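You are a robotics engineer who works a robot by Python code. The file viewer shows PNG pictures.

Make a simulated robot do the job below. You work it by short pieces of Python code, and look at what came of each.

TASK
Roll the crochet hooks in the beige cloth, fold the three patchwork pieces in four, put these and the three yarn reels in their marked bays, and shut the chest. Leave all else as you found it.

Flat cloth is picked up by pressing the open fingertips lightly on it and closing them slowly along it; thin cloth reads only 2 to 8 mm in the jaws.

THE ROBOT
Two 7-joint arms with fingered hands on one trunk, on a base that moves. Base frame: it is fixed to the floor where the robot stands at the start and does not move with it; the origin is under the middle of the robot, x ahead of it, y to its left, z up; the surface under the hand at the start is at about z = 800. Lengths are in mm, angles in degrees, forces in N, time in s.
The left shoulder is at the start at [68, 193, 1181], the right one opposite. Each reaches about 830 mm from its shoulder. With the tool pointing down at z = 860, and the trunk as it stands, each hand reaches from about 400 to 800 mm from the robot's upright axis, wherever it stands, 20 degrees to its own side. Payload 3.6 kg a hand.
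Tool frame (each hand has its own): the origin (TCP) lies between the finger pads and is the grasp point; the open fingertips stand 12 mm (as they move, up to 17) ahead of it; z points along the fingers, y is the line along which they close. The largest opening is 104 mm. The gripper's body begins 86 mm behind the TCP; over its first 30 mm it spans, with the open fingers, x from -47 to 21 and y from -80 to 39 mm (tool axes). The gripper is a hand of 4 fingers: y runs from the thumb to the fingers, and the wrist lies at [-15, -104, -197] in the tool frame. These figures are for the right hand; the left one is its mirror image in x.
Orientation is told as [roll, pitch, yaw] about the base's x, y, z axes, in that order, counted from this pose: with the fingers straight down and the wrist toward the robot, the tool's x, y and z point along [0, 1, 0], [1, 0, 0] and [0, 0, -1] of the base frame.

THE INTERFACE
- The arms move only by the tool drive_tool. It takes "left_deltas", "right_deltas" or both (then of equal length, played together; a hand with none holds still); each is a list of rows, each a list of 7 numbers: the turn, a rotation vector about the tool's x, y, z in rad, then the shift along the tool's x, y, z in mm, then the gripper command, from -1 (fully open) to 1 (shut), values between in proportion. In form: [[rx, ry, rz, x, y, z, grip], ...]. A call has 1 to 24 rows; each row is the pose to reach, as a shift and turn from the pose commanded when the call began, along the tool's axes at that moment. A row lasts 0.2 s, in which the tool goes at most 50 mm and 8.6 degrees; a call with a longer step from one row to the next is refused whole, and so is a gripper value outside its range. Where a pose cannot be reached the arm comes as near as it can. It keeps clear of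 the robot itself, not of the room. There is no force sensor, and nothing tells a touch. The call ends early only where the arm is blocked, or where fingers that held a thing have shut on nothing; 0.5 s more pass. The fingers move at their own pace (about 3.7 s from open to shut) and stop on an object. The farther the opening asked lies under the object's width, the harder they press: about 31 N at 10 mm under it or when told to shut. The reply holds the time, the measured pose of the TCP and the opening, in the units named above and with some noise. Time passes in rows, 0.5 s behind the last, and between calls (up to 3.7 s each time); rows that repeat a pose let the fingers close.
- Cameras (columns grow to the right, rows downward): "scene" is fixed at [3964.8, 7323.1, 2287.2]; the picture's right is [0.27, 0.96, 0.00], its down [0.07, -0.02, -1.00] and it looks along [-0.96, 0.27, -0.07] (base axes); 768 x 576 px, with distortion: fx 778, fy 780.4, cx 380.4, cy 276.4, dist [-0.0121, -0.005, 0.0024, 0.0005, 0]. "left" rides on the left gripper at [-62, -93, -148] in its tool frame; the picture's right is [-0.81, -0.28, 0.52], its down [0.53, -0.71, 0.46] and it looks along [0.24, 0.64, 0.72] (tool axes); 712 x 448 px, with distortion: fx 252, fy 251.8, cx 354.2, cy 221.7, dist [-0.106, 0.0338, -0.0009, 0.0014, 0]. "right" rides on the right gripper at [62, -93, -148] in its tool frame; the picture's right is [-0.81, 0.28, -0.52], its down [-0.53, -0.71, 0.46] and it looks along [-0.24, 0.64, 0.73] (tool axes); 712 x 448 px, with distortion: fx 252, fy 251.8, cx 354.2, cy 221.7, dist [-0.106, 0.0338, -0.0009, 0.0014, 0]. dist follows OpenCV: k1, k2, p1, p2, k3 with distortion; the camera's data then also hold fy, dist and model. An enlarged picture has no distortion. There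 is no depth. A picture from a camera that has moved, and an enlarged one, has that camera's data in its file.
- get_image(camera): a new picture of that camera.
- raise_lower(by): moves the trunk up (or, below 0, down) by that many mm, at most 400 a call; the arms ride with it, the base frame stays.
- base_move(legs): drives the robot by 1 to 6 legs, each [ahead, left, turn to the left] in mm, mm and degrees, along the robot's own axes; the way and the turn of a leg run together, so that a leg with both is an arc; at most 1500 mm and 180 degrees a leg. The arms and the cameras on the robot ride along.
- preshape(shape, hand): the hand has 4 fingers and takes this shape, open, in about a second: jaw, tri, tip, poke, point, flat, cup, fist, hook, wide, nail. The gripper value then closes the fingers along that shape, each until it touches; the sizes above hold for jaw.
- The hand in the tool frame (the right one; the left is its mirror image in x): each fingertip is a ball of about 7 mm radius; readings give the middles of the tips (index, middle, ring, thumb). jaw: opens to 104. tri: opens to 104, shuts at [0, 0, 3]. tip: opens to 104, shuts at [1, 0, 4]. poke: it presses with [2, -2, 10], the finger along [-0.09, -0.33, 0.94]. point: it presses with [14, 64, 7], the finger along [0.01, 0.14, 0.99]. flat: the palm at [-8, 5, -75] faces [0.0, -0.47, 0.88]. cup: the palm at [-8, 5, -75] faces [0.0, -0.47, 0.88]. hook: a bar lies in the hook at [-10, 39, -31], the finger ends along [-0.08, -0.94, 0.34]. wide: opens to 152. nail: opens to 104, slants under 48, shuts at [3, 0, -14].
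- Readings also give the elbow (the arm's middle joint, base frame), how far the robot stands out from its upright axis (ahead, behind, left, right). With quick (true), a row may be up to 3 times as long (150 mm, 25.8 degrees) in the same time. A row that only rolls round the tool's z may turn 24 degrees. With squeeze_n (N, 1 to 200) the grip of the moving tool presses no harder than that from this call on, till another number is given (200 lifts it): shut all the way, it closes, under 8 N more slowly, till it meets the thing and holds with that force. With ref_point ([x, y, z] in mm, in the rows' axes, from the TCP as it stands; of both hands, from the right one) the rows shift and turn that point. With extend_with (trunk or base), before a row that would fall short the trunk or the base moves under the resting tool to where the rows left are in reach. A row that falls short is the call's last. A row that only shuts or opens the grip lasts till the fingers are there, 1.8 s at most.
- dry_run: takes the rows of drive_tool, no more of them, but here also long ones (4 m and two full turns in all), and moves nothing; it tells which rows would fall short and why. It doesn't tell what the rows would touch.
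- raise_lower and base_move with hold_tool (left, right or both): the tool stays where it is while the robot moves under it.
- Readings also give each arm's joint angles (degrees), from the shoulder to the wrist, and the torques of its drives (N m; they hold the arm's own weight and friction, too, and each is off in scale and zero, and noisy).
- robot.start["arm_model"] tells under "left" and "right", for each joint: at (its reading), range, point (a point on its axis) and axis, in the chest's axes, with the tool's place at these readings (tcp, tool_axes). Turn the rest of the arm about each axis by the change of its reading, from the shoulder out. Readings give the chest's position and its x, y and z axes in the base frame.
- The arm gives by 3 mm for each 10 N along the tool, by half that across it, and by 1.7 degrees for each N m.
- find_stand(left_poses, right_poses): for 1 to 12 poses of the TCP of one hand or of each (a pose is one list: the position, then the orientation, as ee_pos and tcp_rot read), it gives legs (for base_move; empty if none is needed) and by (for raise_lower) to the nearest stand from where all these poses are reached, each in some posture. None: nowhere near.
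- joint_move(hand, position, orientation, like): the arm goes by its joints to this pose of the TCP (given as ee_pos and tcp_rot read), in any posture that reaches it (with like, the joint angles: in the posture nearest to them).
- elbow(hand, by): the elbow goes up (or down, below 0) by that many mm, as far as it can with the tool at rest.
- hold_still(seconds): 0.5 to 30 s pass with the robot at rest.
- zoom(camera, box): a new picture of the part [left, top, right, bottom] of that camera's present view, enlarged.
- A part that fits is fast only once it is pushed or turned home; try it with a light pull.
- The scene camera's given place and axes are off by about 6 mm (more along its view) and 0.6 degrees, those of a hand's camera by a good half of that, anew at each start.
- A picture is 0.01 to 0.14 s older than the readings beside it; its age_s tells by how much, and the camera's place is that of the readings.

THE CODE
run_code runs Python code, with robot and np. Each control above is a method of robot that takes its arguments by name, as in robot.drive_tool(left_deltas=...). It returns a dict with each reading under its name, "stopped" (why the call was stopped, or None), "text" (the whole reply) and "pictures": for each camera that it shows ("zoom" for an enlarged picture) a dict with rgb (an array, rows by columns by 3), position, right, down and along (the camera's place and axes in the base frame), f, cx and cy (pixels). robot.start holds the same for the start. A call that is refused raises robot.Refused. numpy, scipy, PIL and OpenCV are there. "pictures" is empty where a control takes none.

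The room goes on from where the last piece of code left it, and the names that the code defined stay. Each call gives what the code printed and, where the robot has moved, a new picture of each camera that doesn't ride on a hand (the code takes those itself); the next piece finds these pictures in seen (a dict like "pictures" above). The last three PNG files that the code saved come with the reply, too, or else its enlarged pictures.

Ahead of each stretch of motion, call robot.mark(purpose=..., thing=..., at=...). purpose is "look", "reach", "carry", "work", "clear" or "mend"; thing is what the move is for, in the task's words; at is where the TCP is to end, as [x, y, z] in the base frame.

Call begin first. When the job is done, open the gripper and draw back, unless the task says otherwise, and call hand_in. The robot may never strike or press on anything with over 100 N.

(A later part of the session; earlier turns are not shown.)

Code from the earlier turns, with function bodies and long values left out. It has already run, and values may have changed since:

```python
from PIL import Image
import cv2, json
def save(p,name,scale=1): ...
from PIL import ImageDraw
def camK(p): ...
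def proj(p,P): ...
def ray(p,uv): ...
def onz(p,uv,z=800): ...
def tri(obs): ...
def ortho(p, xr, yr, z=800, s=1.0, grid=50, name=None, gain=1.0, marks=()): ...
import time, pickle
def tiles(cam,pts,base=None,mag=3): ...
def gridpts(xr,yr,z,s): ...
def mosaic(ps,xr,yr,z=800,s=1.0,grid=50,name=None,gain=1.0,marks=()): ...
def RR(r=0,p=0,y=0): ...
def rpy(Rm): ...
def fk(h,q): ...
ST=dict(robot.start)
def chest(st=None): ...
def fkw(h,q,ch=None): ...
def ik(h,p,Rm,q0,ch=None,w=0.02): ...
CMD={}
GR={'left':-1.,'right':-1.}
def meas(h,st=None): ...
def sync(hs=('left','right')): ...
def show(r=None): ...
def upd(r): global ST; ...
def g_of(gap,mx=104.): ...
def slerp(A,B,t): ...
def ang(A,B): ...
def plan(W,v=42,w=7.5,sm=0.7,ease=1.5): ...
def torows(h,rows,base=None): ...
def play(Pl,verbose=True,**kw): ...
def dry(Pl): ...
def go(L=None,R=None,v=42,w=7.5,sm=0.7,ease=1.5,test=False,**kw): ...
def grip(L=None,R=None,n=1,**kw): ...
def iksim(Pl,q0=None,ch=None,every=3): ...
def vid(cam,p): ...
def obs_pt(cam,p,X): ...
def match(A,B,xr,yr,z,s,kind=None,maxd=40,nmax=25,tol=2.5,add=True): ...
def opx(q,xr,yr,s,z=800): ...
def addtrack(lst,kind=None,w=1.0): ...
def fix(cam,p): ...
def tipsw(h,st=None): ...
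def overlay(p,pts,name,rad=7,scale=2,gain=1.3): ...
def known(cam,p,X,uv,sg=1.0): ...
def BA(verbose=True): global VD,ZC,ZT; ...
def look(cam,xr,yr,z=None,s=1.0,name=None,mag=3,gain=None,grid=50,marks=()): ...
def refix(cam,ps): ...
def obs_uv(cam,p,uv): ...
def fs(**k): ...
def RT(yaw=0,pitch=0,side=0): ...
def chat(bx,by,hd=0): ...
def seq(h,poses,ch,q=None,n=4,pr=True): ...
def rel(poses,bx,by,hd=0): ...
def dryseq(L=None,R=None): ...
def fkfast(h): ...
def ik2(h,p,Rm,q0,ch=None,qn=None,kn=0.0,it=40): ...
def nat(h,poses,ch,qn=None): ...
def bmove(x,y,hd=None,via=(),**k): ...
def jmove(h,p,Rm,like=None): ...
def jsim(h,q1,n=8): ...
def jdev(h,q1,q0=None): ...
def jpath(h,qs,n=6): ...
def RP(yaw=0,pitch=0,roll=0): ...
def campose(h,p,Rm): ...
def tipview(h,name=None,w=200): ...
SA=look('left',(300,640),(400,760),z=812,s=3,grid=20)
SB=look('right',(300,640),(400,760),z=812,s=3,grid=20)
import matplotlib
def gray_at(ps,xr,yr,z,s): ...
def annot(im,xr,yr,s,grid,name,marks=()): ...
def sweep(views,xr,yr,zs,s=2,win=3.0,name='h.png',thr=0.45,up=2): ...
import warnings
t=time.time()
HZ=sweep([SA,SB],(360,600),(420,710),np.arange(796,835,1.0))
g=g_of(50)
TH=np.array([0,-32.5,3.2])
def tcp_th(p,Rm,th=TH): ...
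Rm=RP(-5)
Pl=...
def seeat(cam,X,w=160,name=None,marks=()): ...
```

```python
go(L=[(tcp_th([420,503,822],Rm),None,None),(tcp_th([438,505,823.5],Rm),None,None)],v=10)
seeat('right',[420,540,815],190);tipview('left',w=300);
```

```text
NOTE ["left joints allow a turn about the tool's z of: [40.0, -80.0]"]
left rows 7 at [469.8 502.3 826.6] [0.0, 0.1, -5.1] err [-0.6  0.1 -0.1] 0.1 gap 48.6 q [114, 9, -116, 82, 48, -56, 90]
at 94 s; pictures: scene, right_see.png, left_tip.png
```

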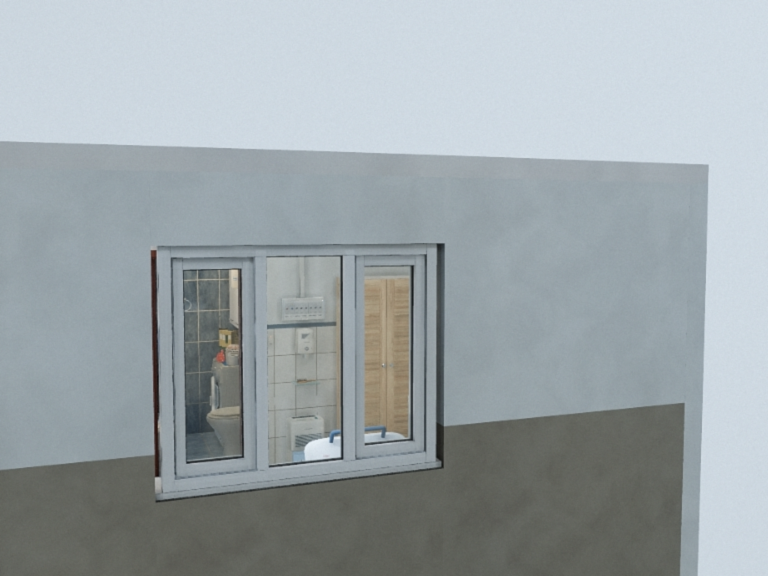

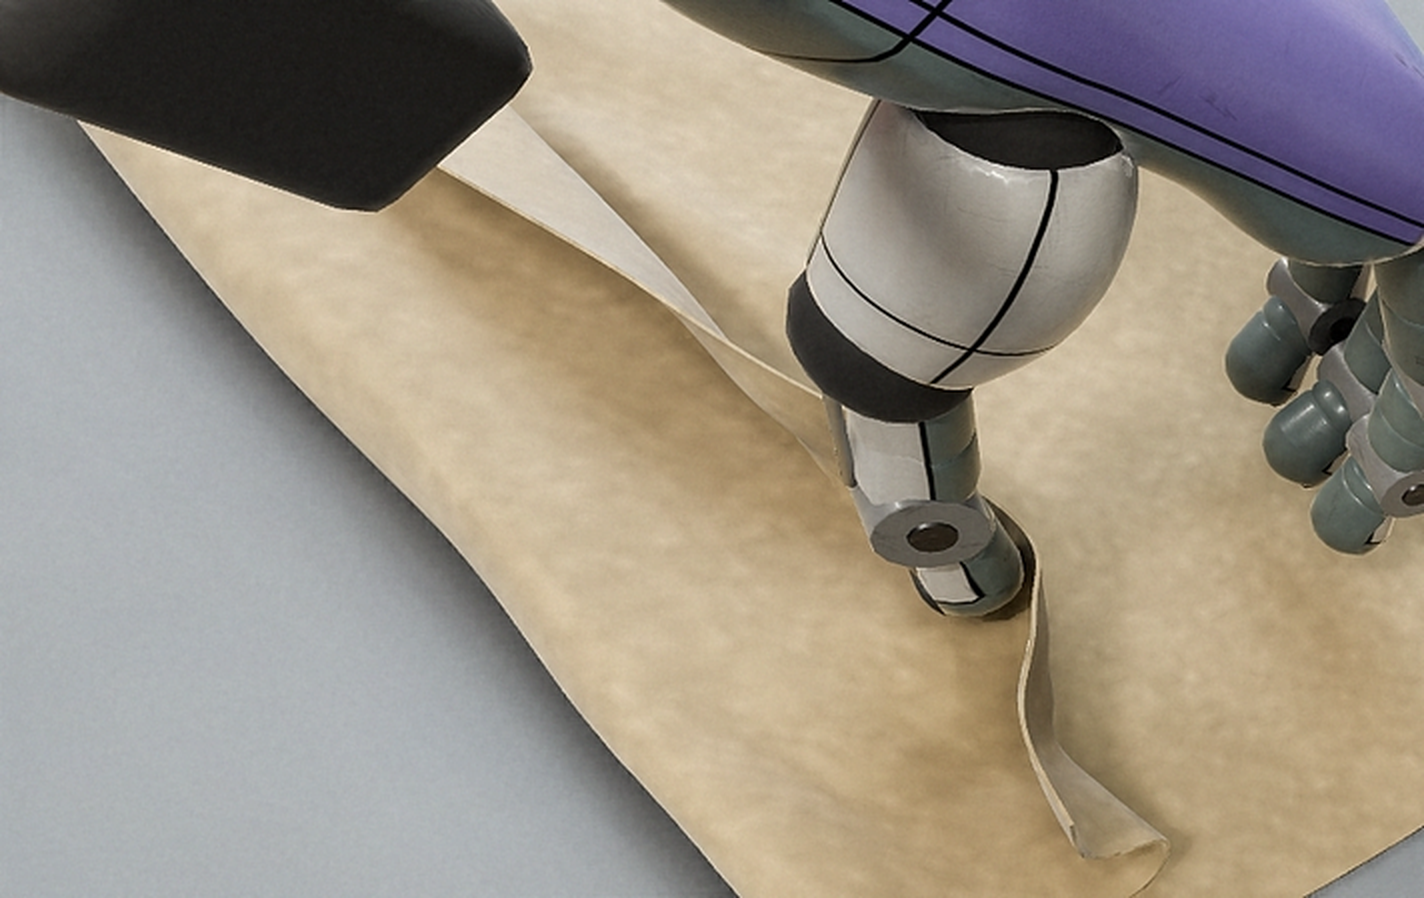

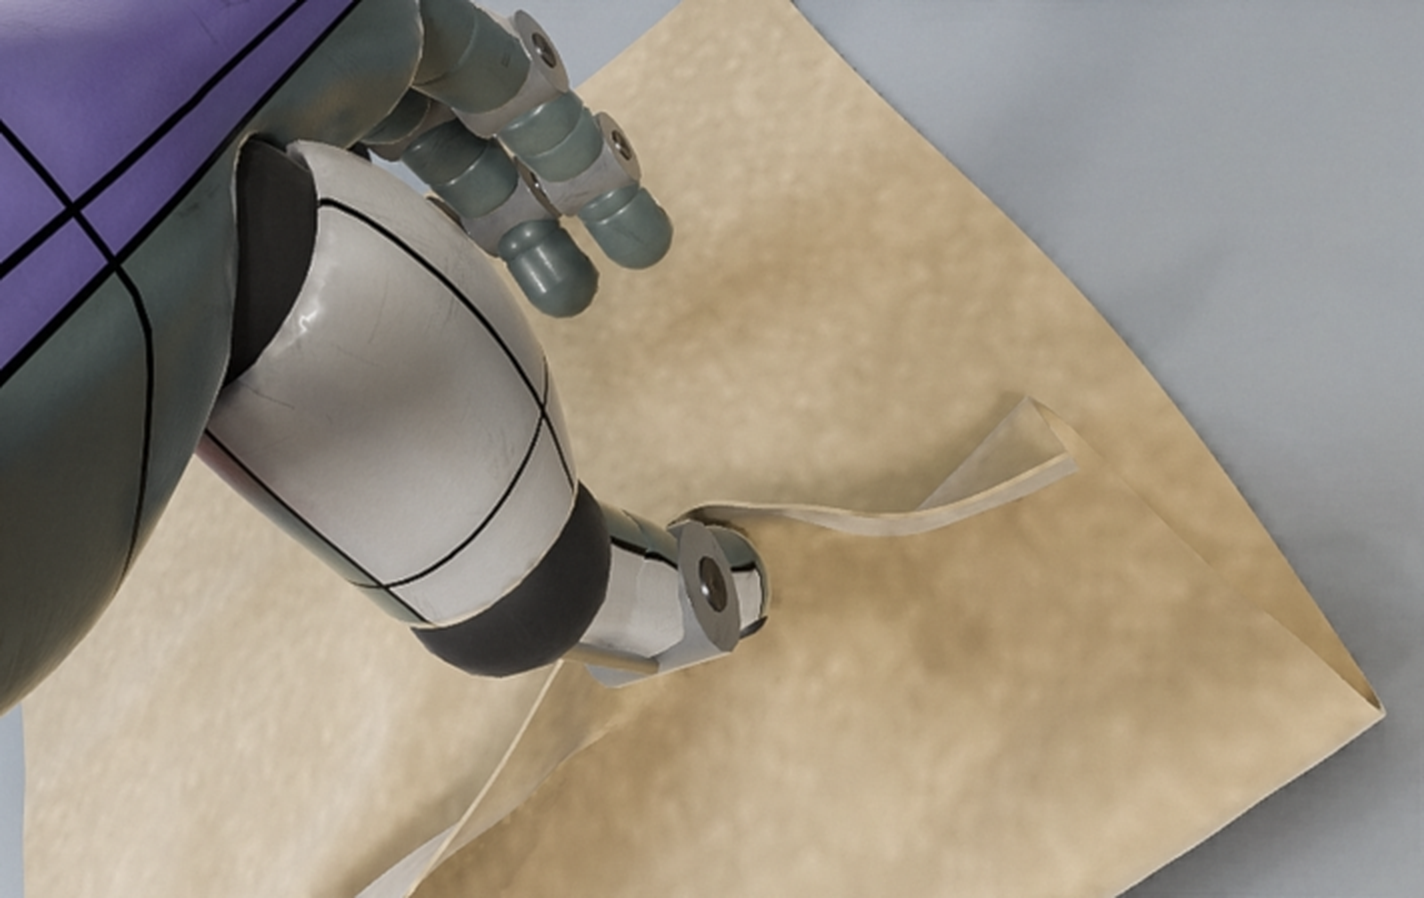

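```python
go(L=[(tcp_th(p,Rm),None,None) for p in ([449,503,823],[443,545,824.5],[438,600,824.5],[435,650,823],[447,672,820],[462,672,824],[475,668,870])],v=[12,18,22,22,16,14,25],sm=0.5)
SA=look('left',(300,640),(400,760),z=810,s=3,grid=20);SB=look('right',(300,640),(400,760),z=810,s=3,grid=20)
```

```text
NOTE ["left joints allow a turn about the tool's z of: [20.0, -110.0]"]
left rows 15 at [506.9 665.7 873.9] [0.0, 0.1, -5.0] err [-0.5  0.5  0.7] 0.1 gap 48.6 q [124, 31, -121, 90, 56, -45, 75]
at 97 s; pictures: scene, left_map.png, right_map.png
```

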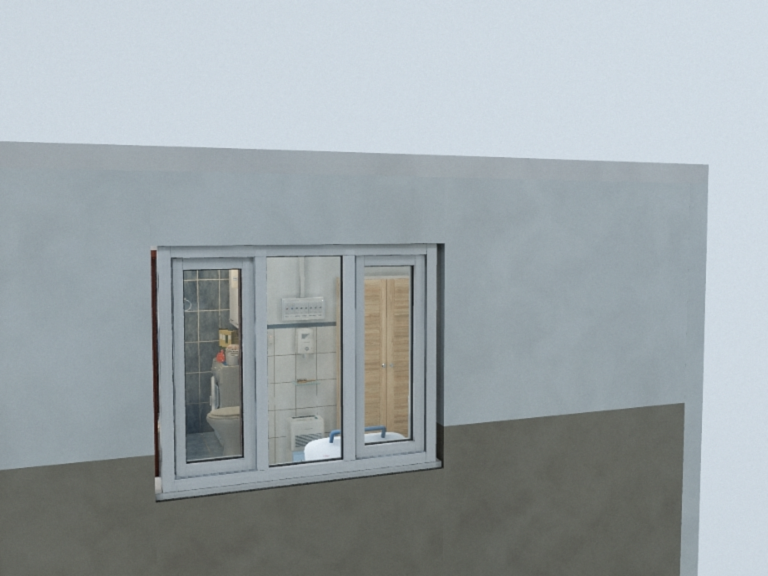

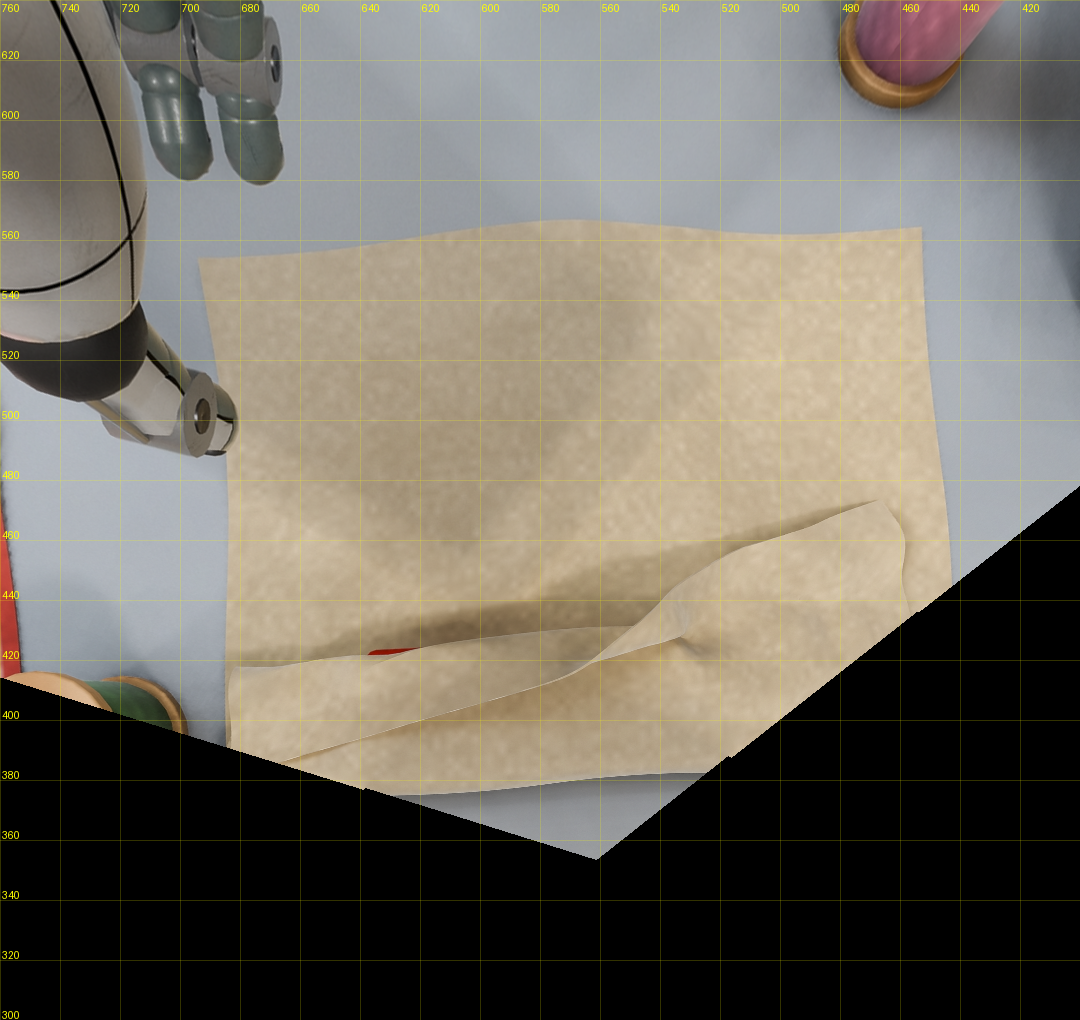

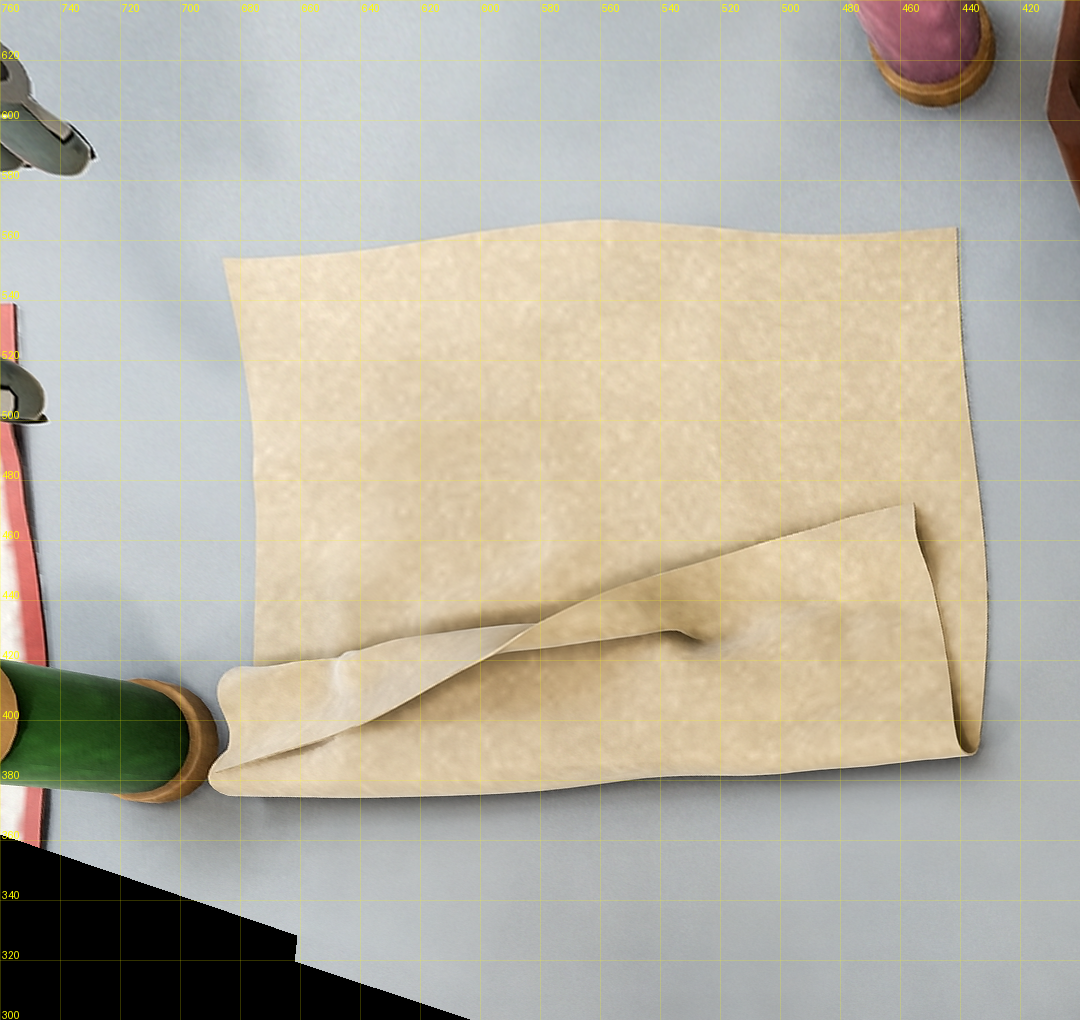

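```python
robot.mark(purpose='mend',thing='beige cloth, smooth the flap over the hooks',at=[452,668,824])
go(L=[(tcp_th(p,Rm),None,None) for p in ([400,585,870],[392,572,845],[393,572,825],[417,578,825],[421,620,825],[420,652,824.5],[430,668,822],[452,670,821],[462,668,826],[475,660,868])],v=[40,25,14,12,16,14,10,12,12,25],sm=0.4)
SA=look('left',(300,640),(400,760),z=802,s=3,grid=20);SB=look('right',(300,640),(400,760),z=802,s=3,grid=20)
```

```text
NOTE ["left joints allow a turn about the tool's z of: [20.0, -100.0]"]
left rows 21 at [507.2 657.4 871. ] [0.0, 0.1, -5.0] err [-0.2  0.2 -0.2] 0.1 gap 48.6 q [124, 30, -122, 90, 56, -44, 76]
at 102 s; pictures: scene, left_map.png, right_map.png
```

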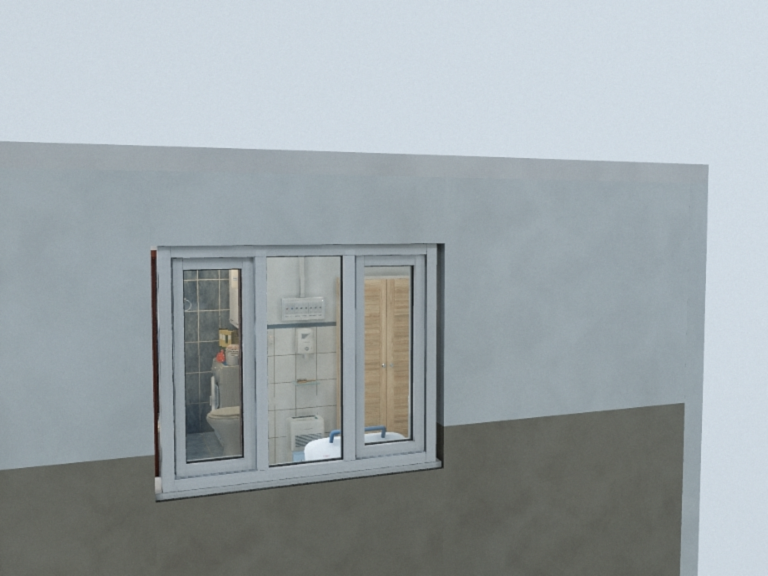

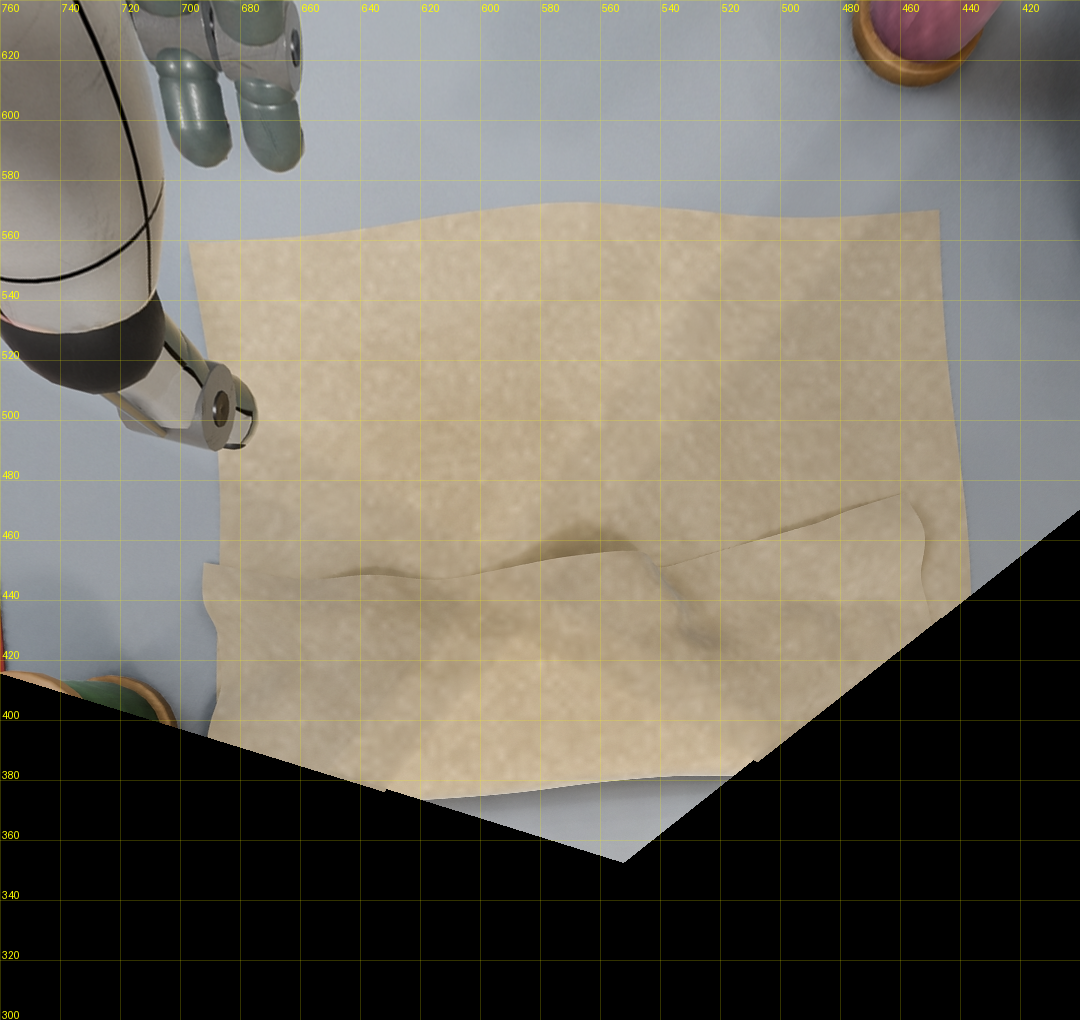

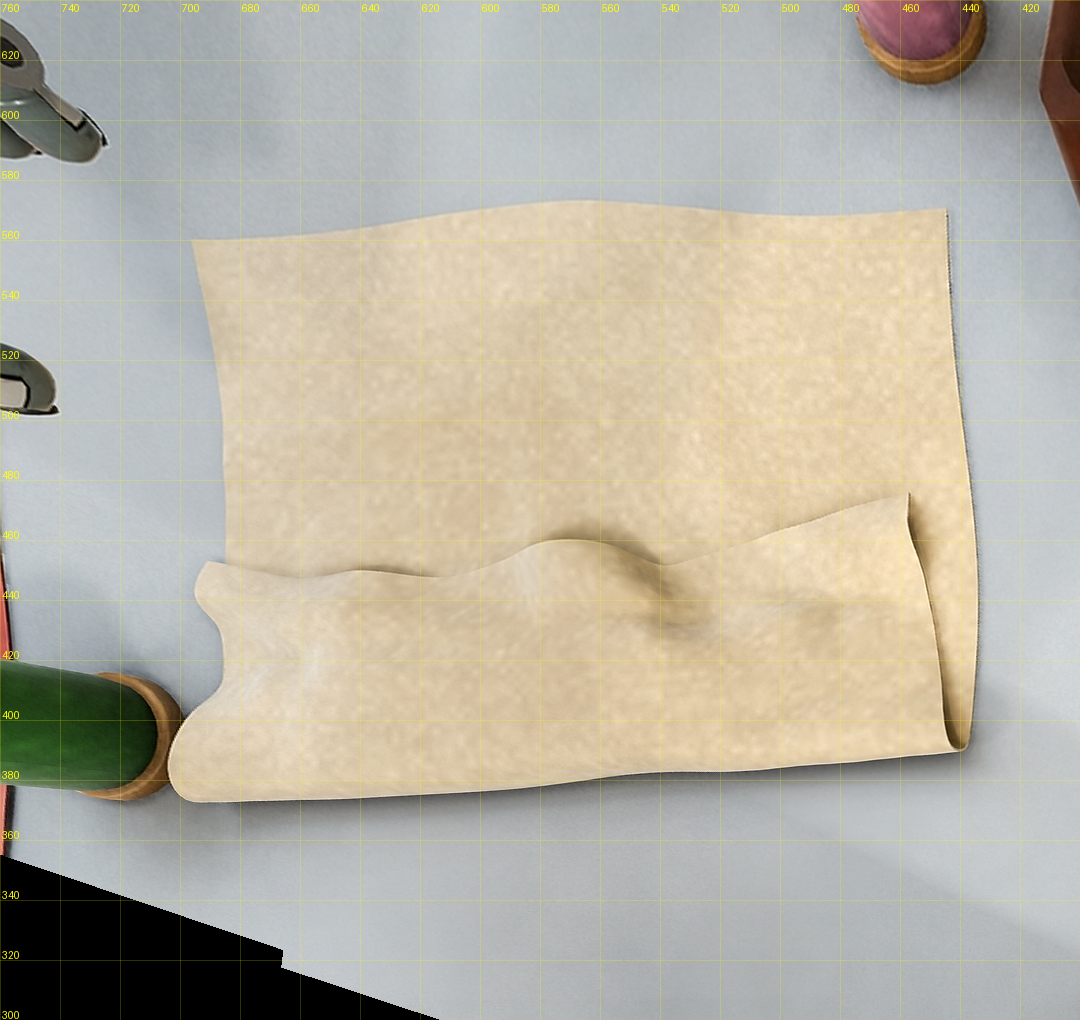

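```python
robot.mark(purpose='reach',thing='beige cloth, far edge',at=[534,480,810])
g=g_of(41)
Pl=go(L=[([525,648,860],RP(-10,-1),g),([530,645,828],None,None),([530,645,809],None,None)],R=[([520,465,890],RP(14,-1),g),([534.5,480,828],None,None),([534.5,480,809],None,None)],v=[40,25,7],sm=0.4,test=True)
play(Pl)
print(tipsw('left').round(1),tipsw('right').round(1))
tipview('left',w=260);tipview('right',w=260);
```

```text
rows 12
every row is in reach
left fingertips at the last pose, as now bent (base frame): [[560.0, 634.0, 806.0], [563.0, 651.0, 806.0], [567.0, 667.0, 810.0], [498.0, 651.0, 806.0]]
right fingertips at the last pose, as now bent (base frame): [[561.0, 493.0, 805.0], [565.0, 476.0, 805.0], [570.0, 461.0, 809.0], [507.0, 472.0, 805.0]]
NOTE ["left joints allow a turn about the tool's z of: [10.0, -90.0]", "right joints allow a turn about the tool's z of: [90.0, -20.0]"]
left rows 12 at [530.1 645.  812.1] [-0.1, -0.8, -10.0] err [0.1 0.  3.1] 0.3 gap 41.3 q [116, 24, -123, 77, 54, -35, 72]
right rows 12 at [534.7 481.  812.8] [0.0, -1.0, 14.3] err [0.2 1.  3.8] 0.4 gap 41.9 q [103, 27, -100, 75, 49, -44, 56]
[[555.7 634.1 808.4]
 [559.1 650.5 808.5]
 [561.9 667.1 812.1]
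 [502.3 651.1 808.4]] [[558.7 492.8 809.3]
 [563.4 477.  809.5]
 [569.8 461.1 811.8]
 [506.3 473.9 809.3]]
at 105 s; pictures: scene, left_tip.png, right_tip.png
```

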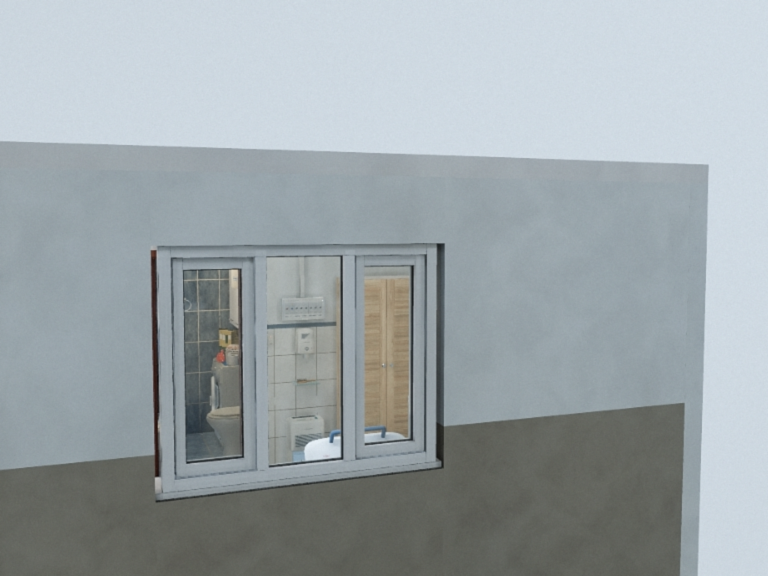

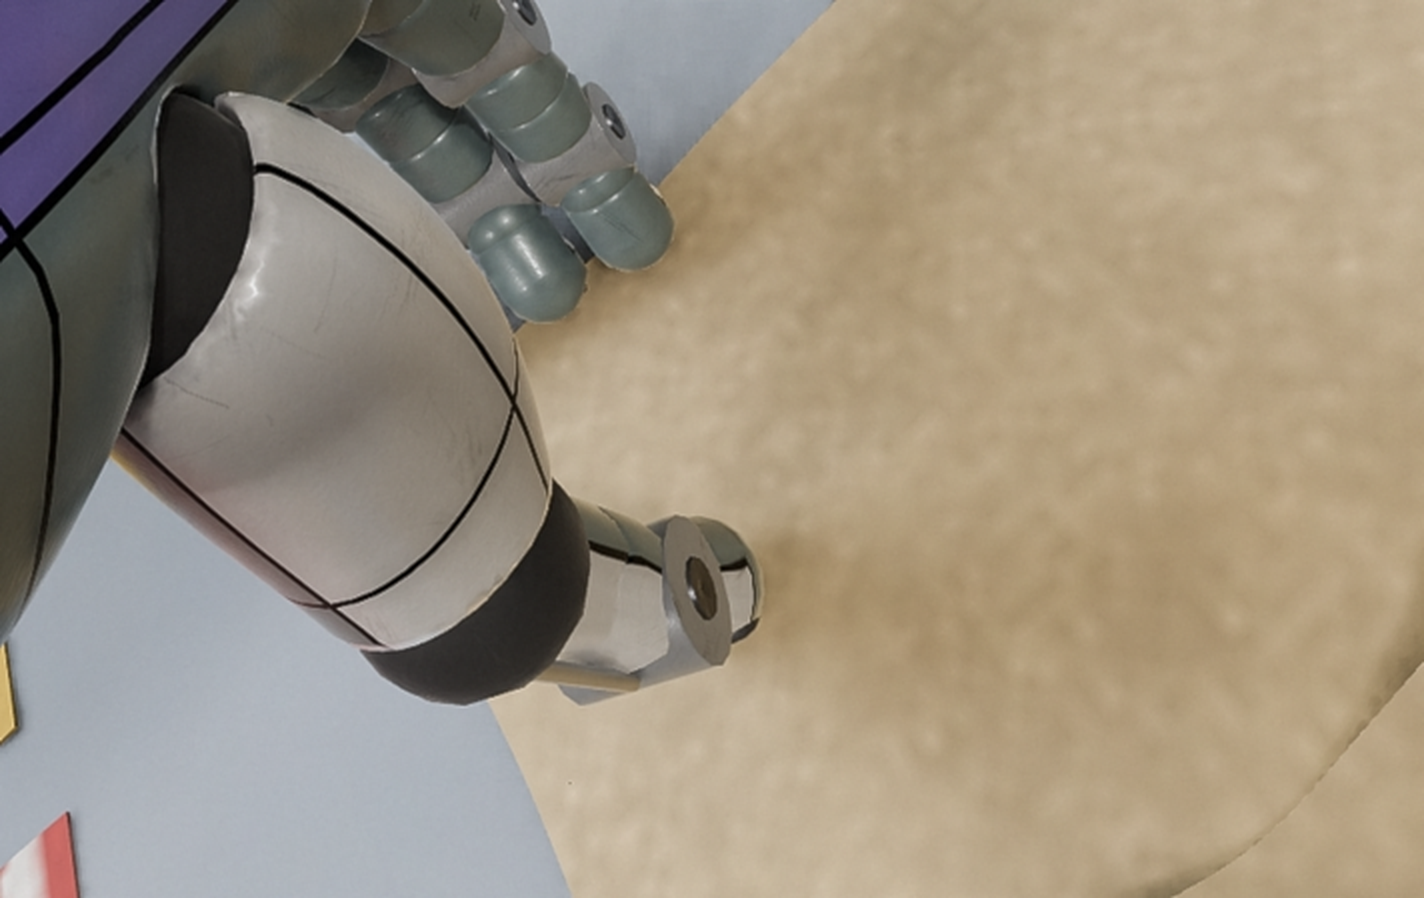

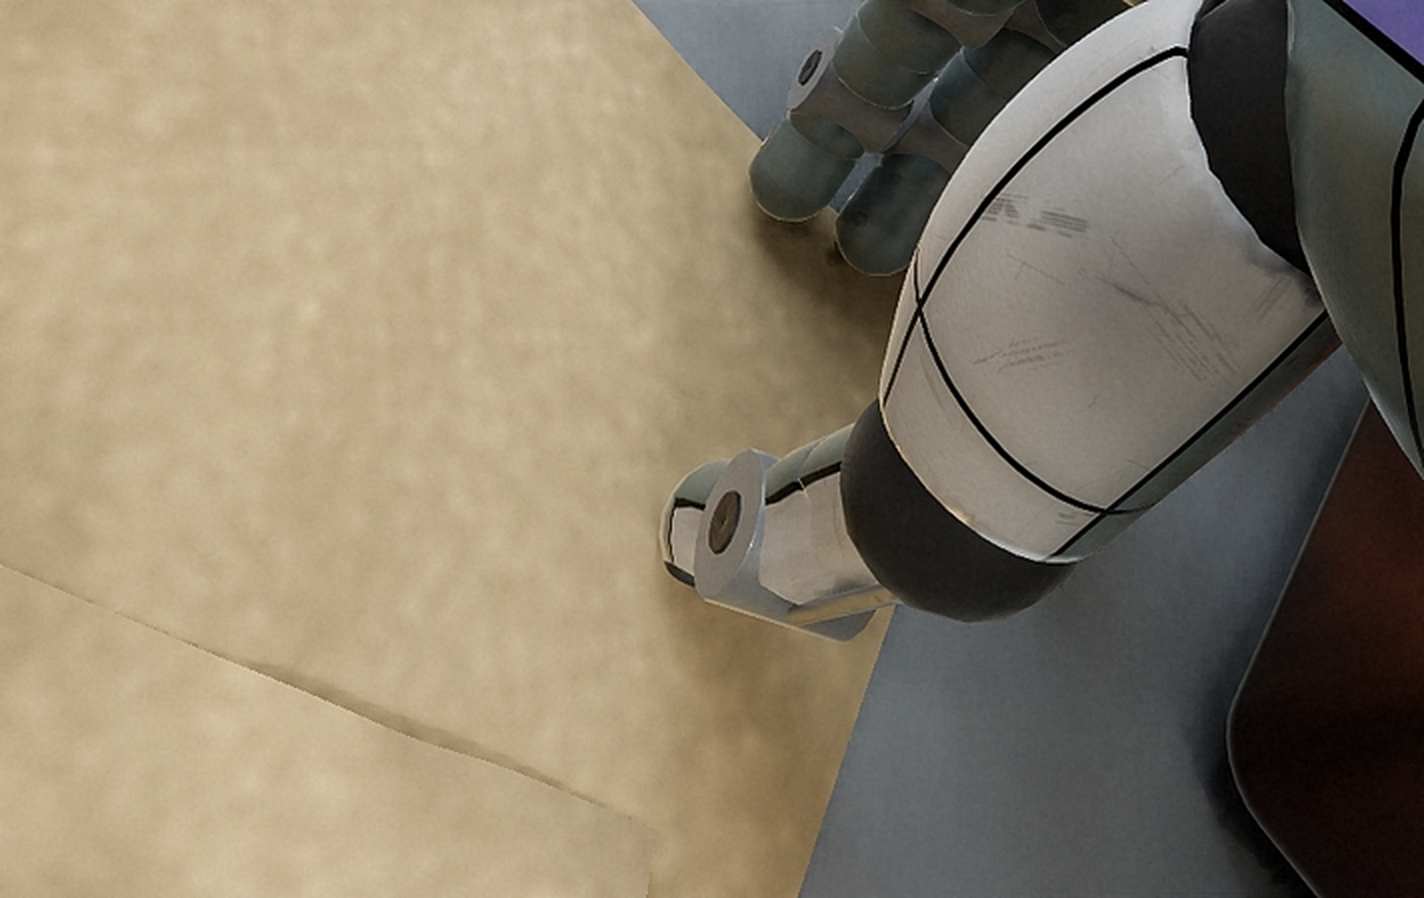

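```python
robot.mark(purpose='work',thing='beige cloth, roll round the hooks',at=[358,480,824])
def pinch(hs,shift=0.,n=10,dz=0.):
    """close slowly; shift along tool y while closing"""
    Pl={}
    for h in hs:
        p,Rm=CMD[h];d=Rm[:,1].copy();d[2]=0;d/=np.linalg.norm(d);sh=shift[h] if isinstance(shift,dict) else shift
        Pl[h]=[(p+(d*sh+[0,0,dz])*t,Rm,GR[h]+(1-GR[h])*t) for t in np.arange(1,n+1)/n]
    return play(Pl,squeeze_n=20)
pinch(['left','right'],shift=-14)
print(ST['left_fingertips'],ST['right_fingertips'])
tipview('left',w=300);tipview('right',w=300);
```

```text
NOTE ["left joints allow a turn about the tool's z of: [20.0, -90.0]", "right joints allow a turn about the tool's z of: [90.0, -20.0]"]
left rows 10 at [516.1 647.7 810.7] [-0.1, -1.0, -10.1] err [-0.1  0.3  1.7] 0.3 gap 7.0 q [116, 26, -122, 81, 50, -37, 75]
right rows 10 at [521.  477.5 811.8] [0.0, -1.3, 14.2] err [0.1 0.9 2.8] 0.5 gap 5.1 q [102, 29, -100, 80, 46, -46, 59]
[[-6.6, 8.5, 2.6], [10.2, 7.8, 2.0], [26.8, 7.7, 0.2], [-0.2, 4.2, -1.9]] [[6.3, 9.0, 3.1], [-11.6, 6.3, 2.4], [-27.9, 4.6, 0.6], [0.2, -1.9, 0.2]]
at 108 s; pictures: scene, left_tip.png, right_tip.png
```

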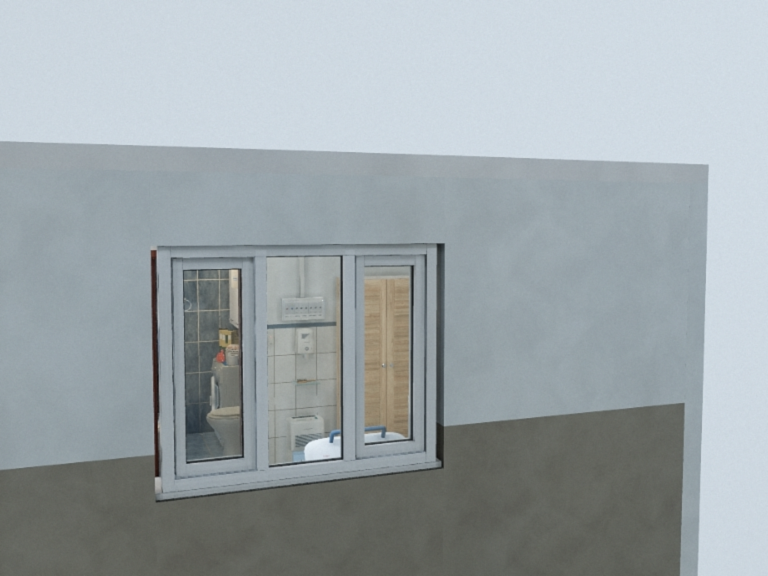

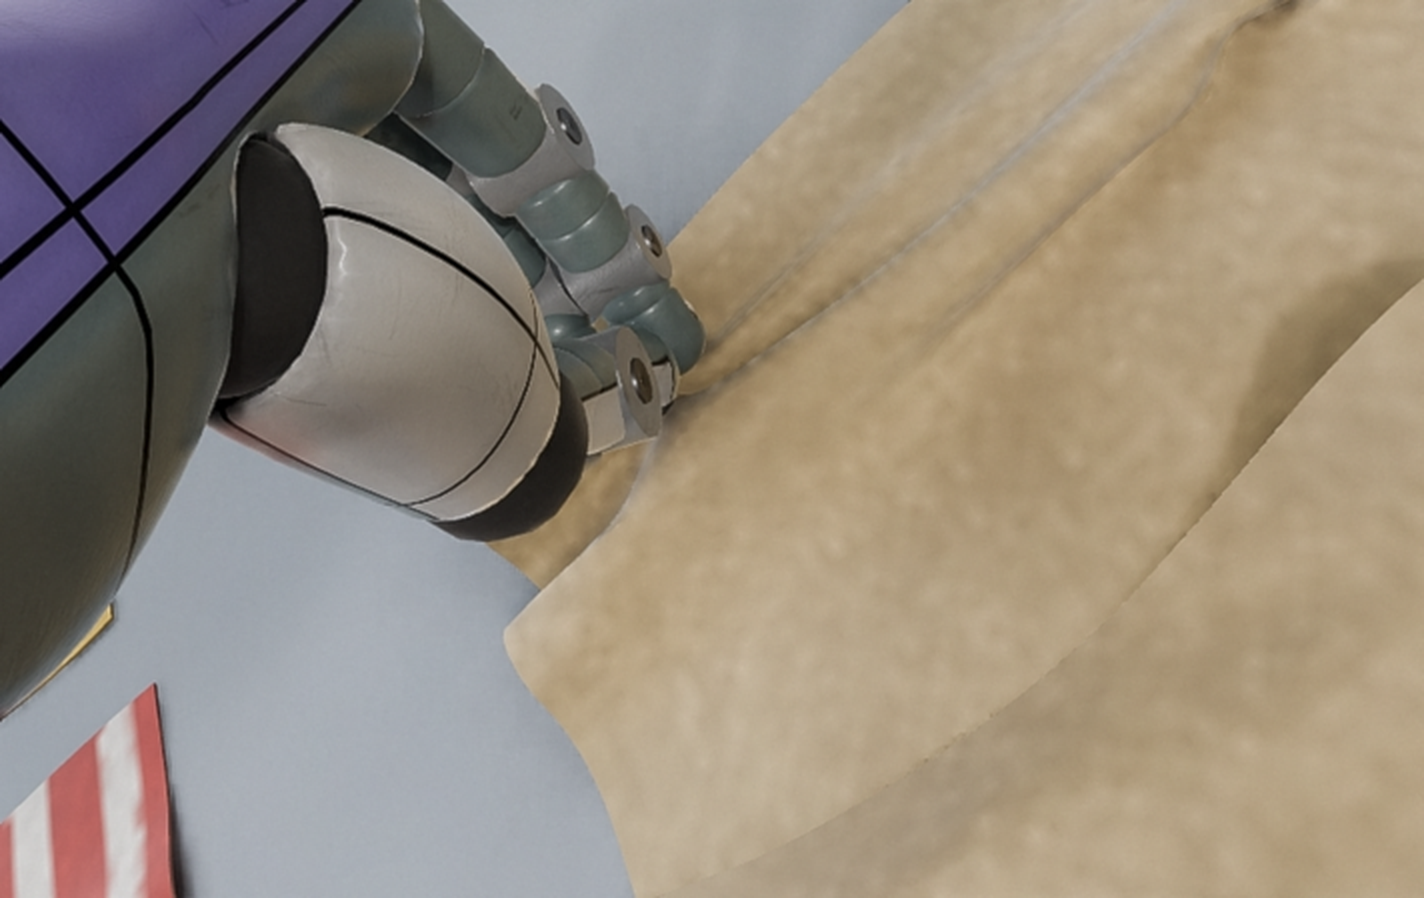

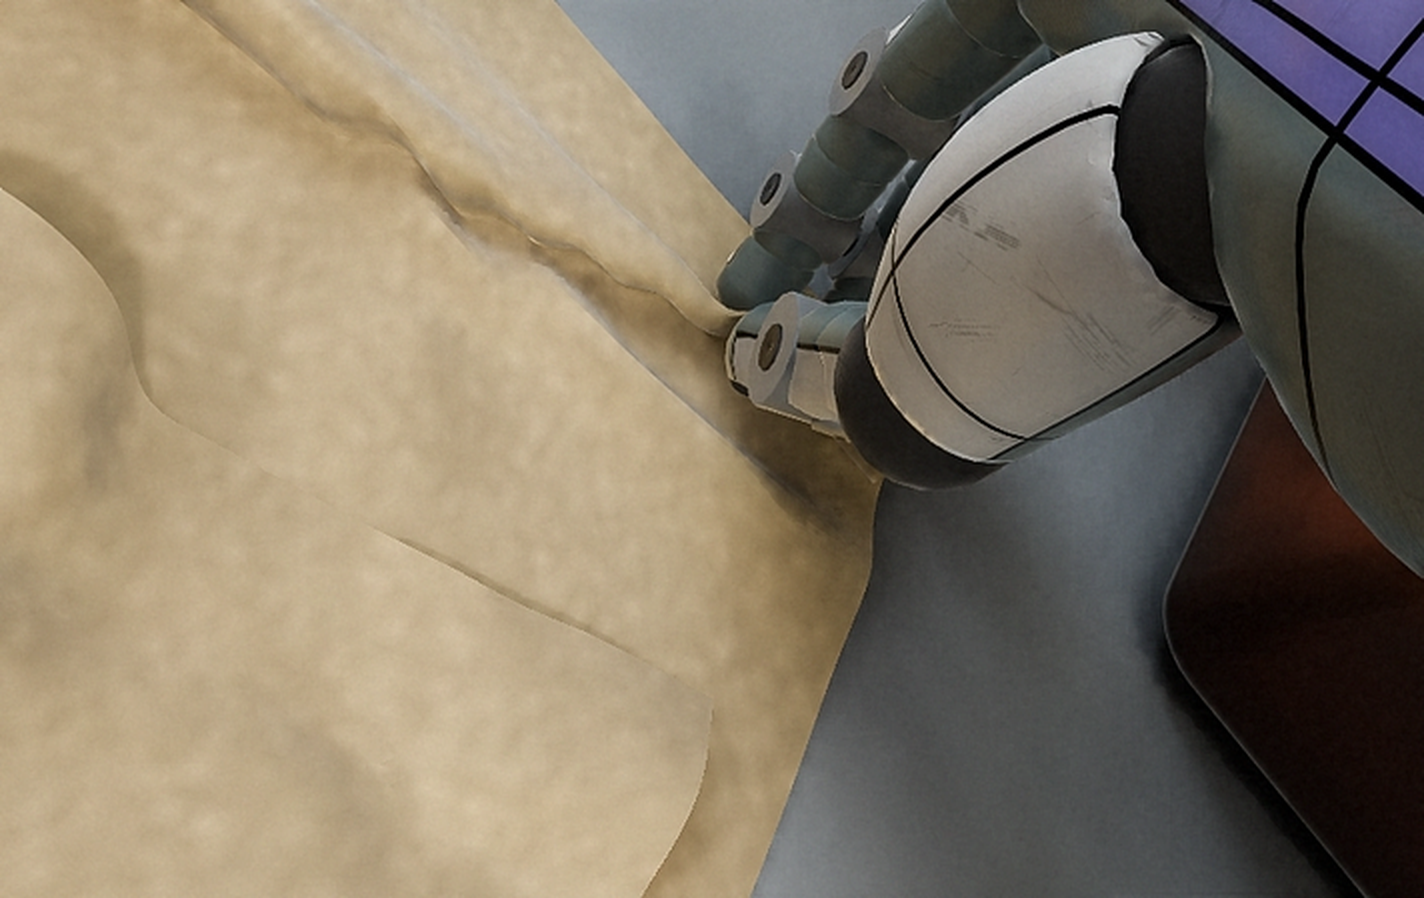

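```python
go(L=[([514,648,828],None,None),([495,648,858],RP(-10,-5),None)],R=[([519,477,828],None,None),([500,477,858],RP(14,-5),None)],v=[9,16])
print(ST['left_fingertips'],ST['right_fingertips'])
tipview('left',w=340);tipview('right',w=340);
```

```text
NOTE ["left joints allow a turn about the tool's z of: [30.0, -120.0]", "right joints allow a turn about the tool's z of: [120.0, -30.0]"]
left rows 6 at [495.1 648.1 858.4] [0.7, -4.7, -10.0] err [0.1 0.1 0.4] 0.3 gap 3.0 q [121, 32, -121, 95, 42, -44, 82]
right rows 6 at [500.5 477.1 858.5] [-1.2, -4.9, 13.8] err [0.5 0.1 0.5] 0.3 gap 2.4 q [106, 34, -99, 94, 40, -53, 66]
[[-5.6, 8.9, 4.0], [10.1, 7.1, 2.0], [26.3, 3.9, 0.6], [0.0, 3.5, -1.4]] [[7.8, 8.7, 4.1], [-10.7, 5.5, 1.8], [-26.6, 2.3, 0.4], [0.2, -1.9, 0.2]]
at 111 s; pictures: scene, left_tip.png, right_tip.png
```

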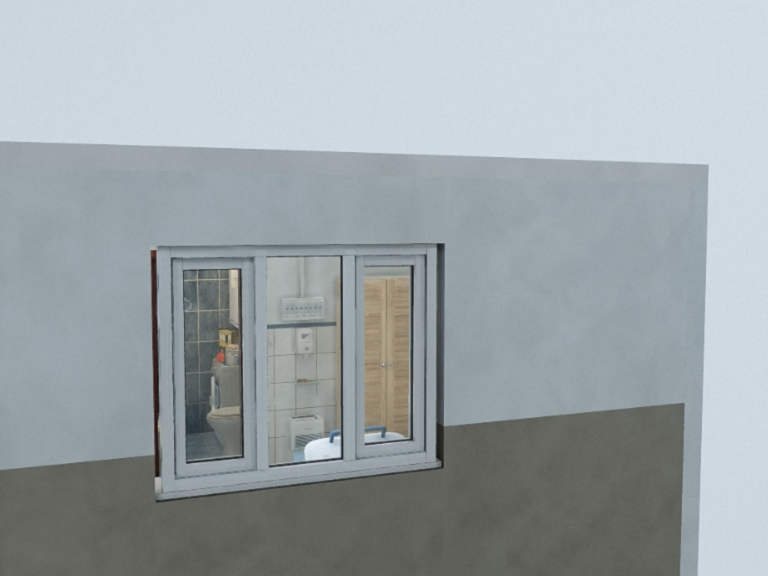

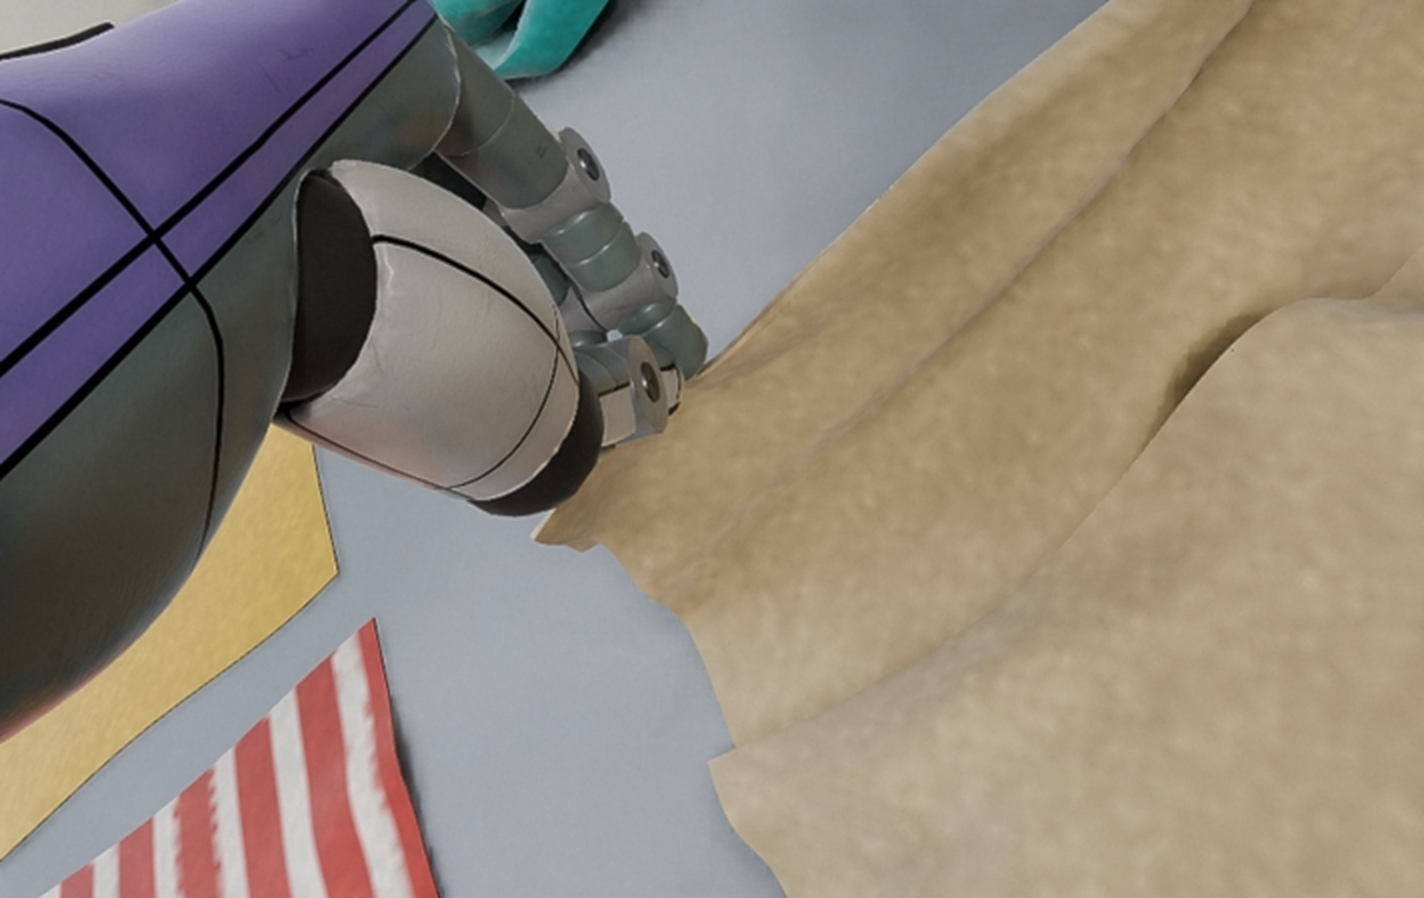

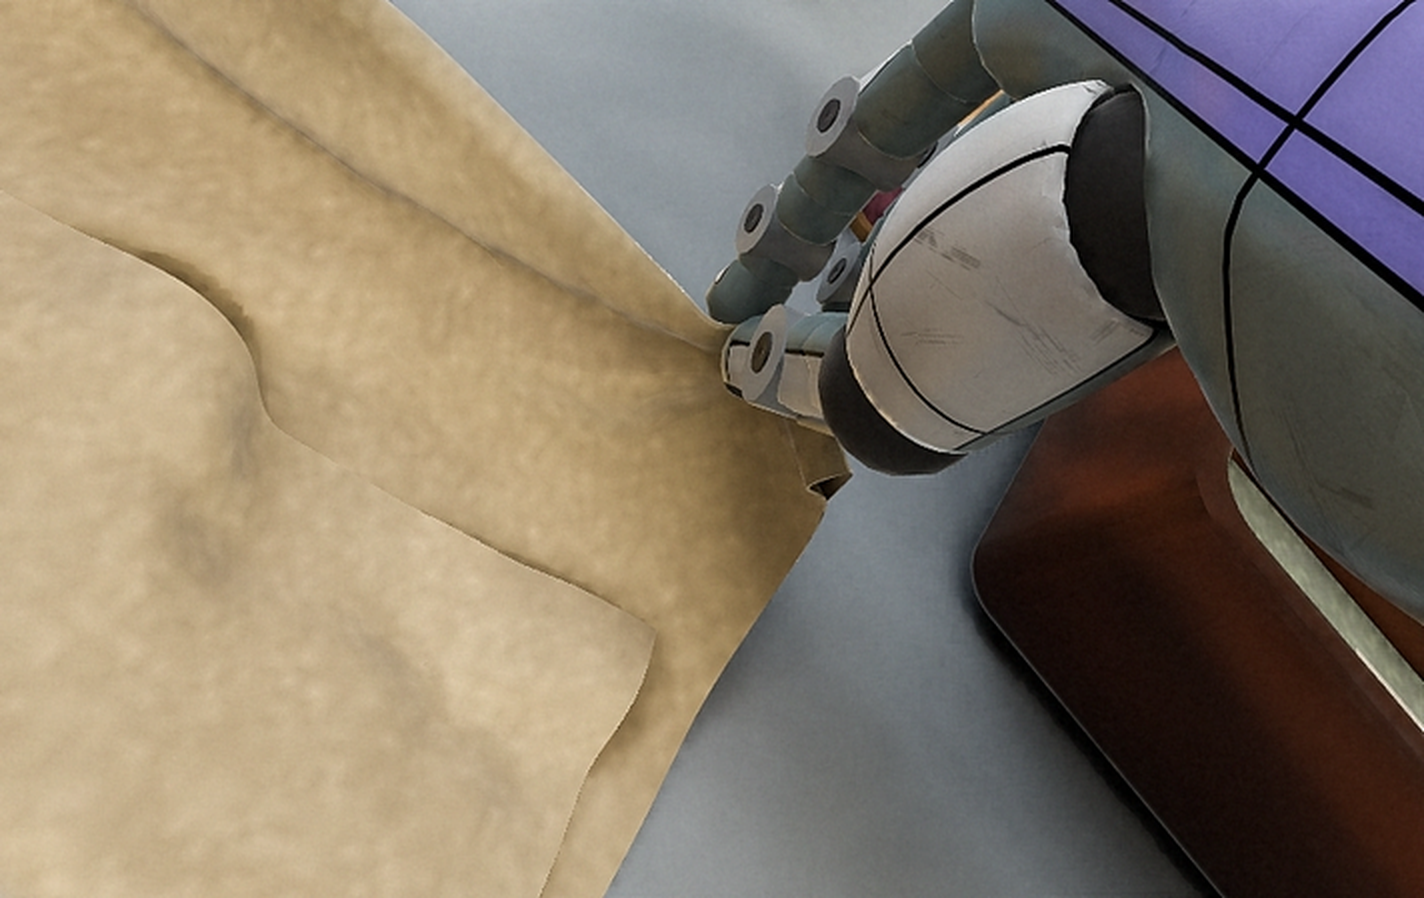

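```python
pts=[(460,885,-10),(415,888,-16),(372,862,-22),(345,828,-26)]
Pl=go(L=[([x,647,z],RP(-10,p),None) for x,z,p in pts],R=[([x+6,478,z],RP(14,p),None) for x,z,p in pts],v=[22,22,20,14],test=True)
play(Pl)
SA=look('left',(280,520),(400,760),z=815,s=3,grid=20);SB=look('right',(280,520),(400,760),z=815,s=3,grid=20)
tipview('right',w=400);
```

```text
rows 12
every row is in reach
left fingertips at the last pose, as now bent (base frame): [[354.0, 641.0, 828.0], [354.0, 657.0, 830.0], [353.0, 673.0, 831.0], [348.0, 648.0, 831.0]]
right fingertips at the last pose, as now bent (base frame): [[359.0, 488.0, 827.0], [359.0, 469.0, 829.0], [360.0, 453.0, 831.0], [349.0, 478.0, 827.0]]
NOTE ["left joints allow a turn about the tool's z of: [80.0, -50.0]", "right joints allow a turn about the tool's z of: [100.0, -80.0]"]
left rows 12 at [344.5 647.6 828.2] [4.8, -25.5, -11.1] err [-0.5  0.6  0.2] 0.1 gap 2.7 q [101, 42, -124, 129, -15, -81, 108]
right rows 12 at [350.3 478.2 828.1] [-6.8, -25.0, 15.4] err [-0.7  0.2  0.1] 0.2 gap 2.4 q [89, 43, -108, 128, -15, -79, 94]
at 123 s; pictures: scene, left_map.png, right_map.png, right_tip.png
```

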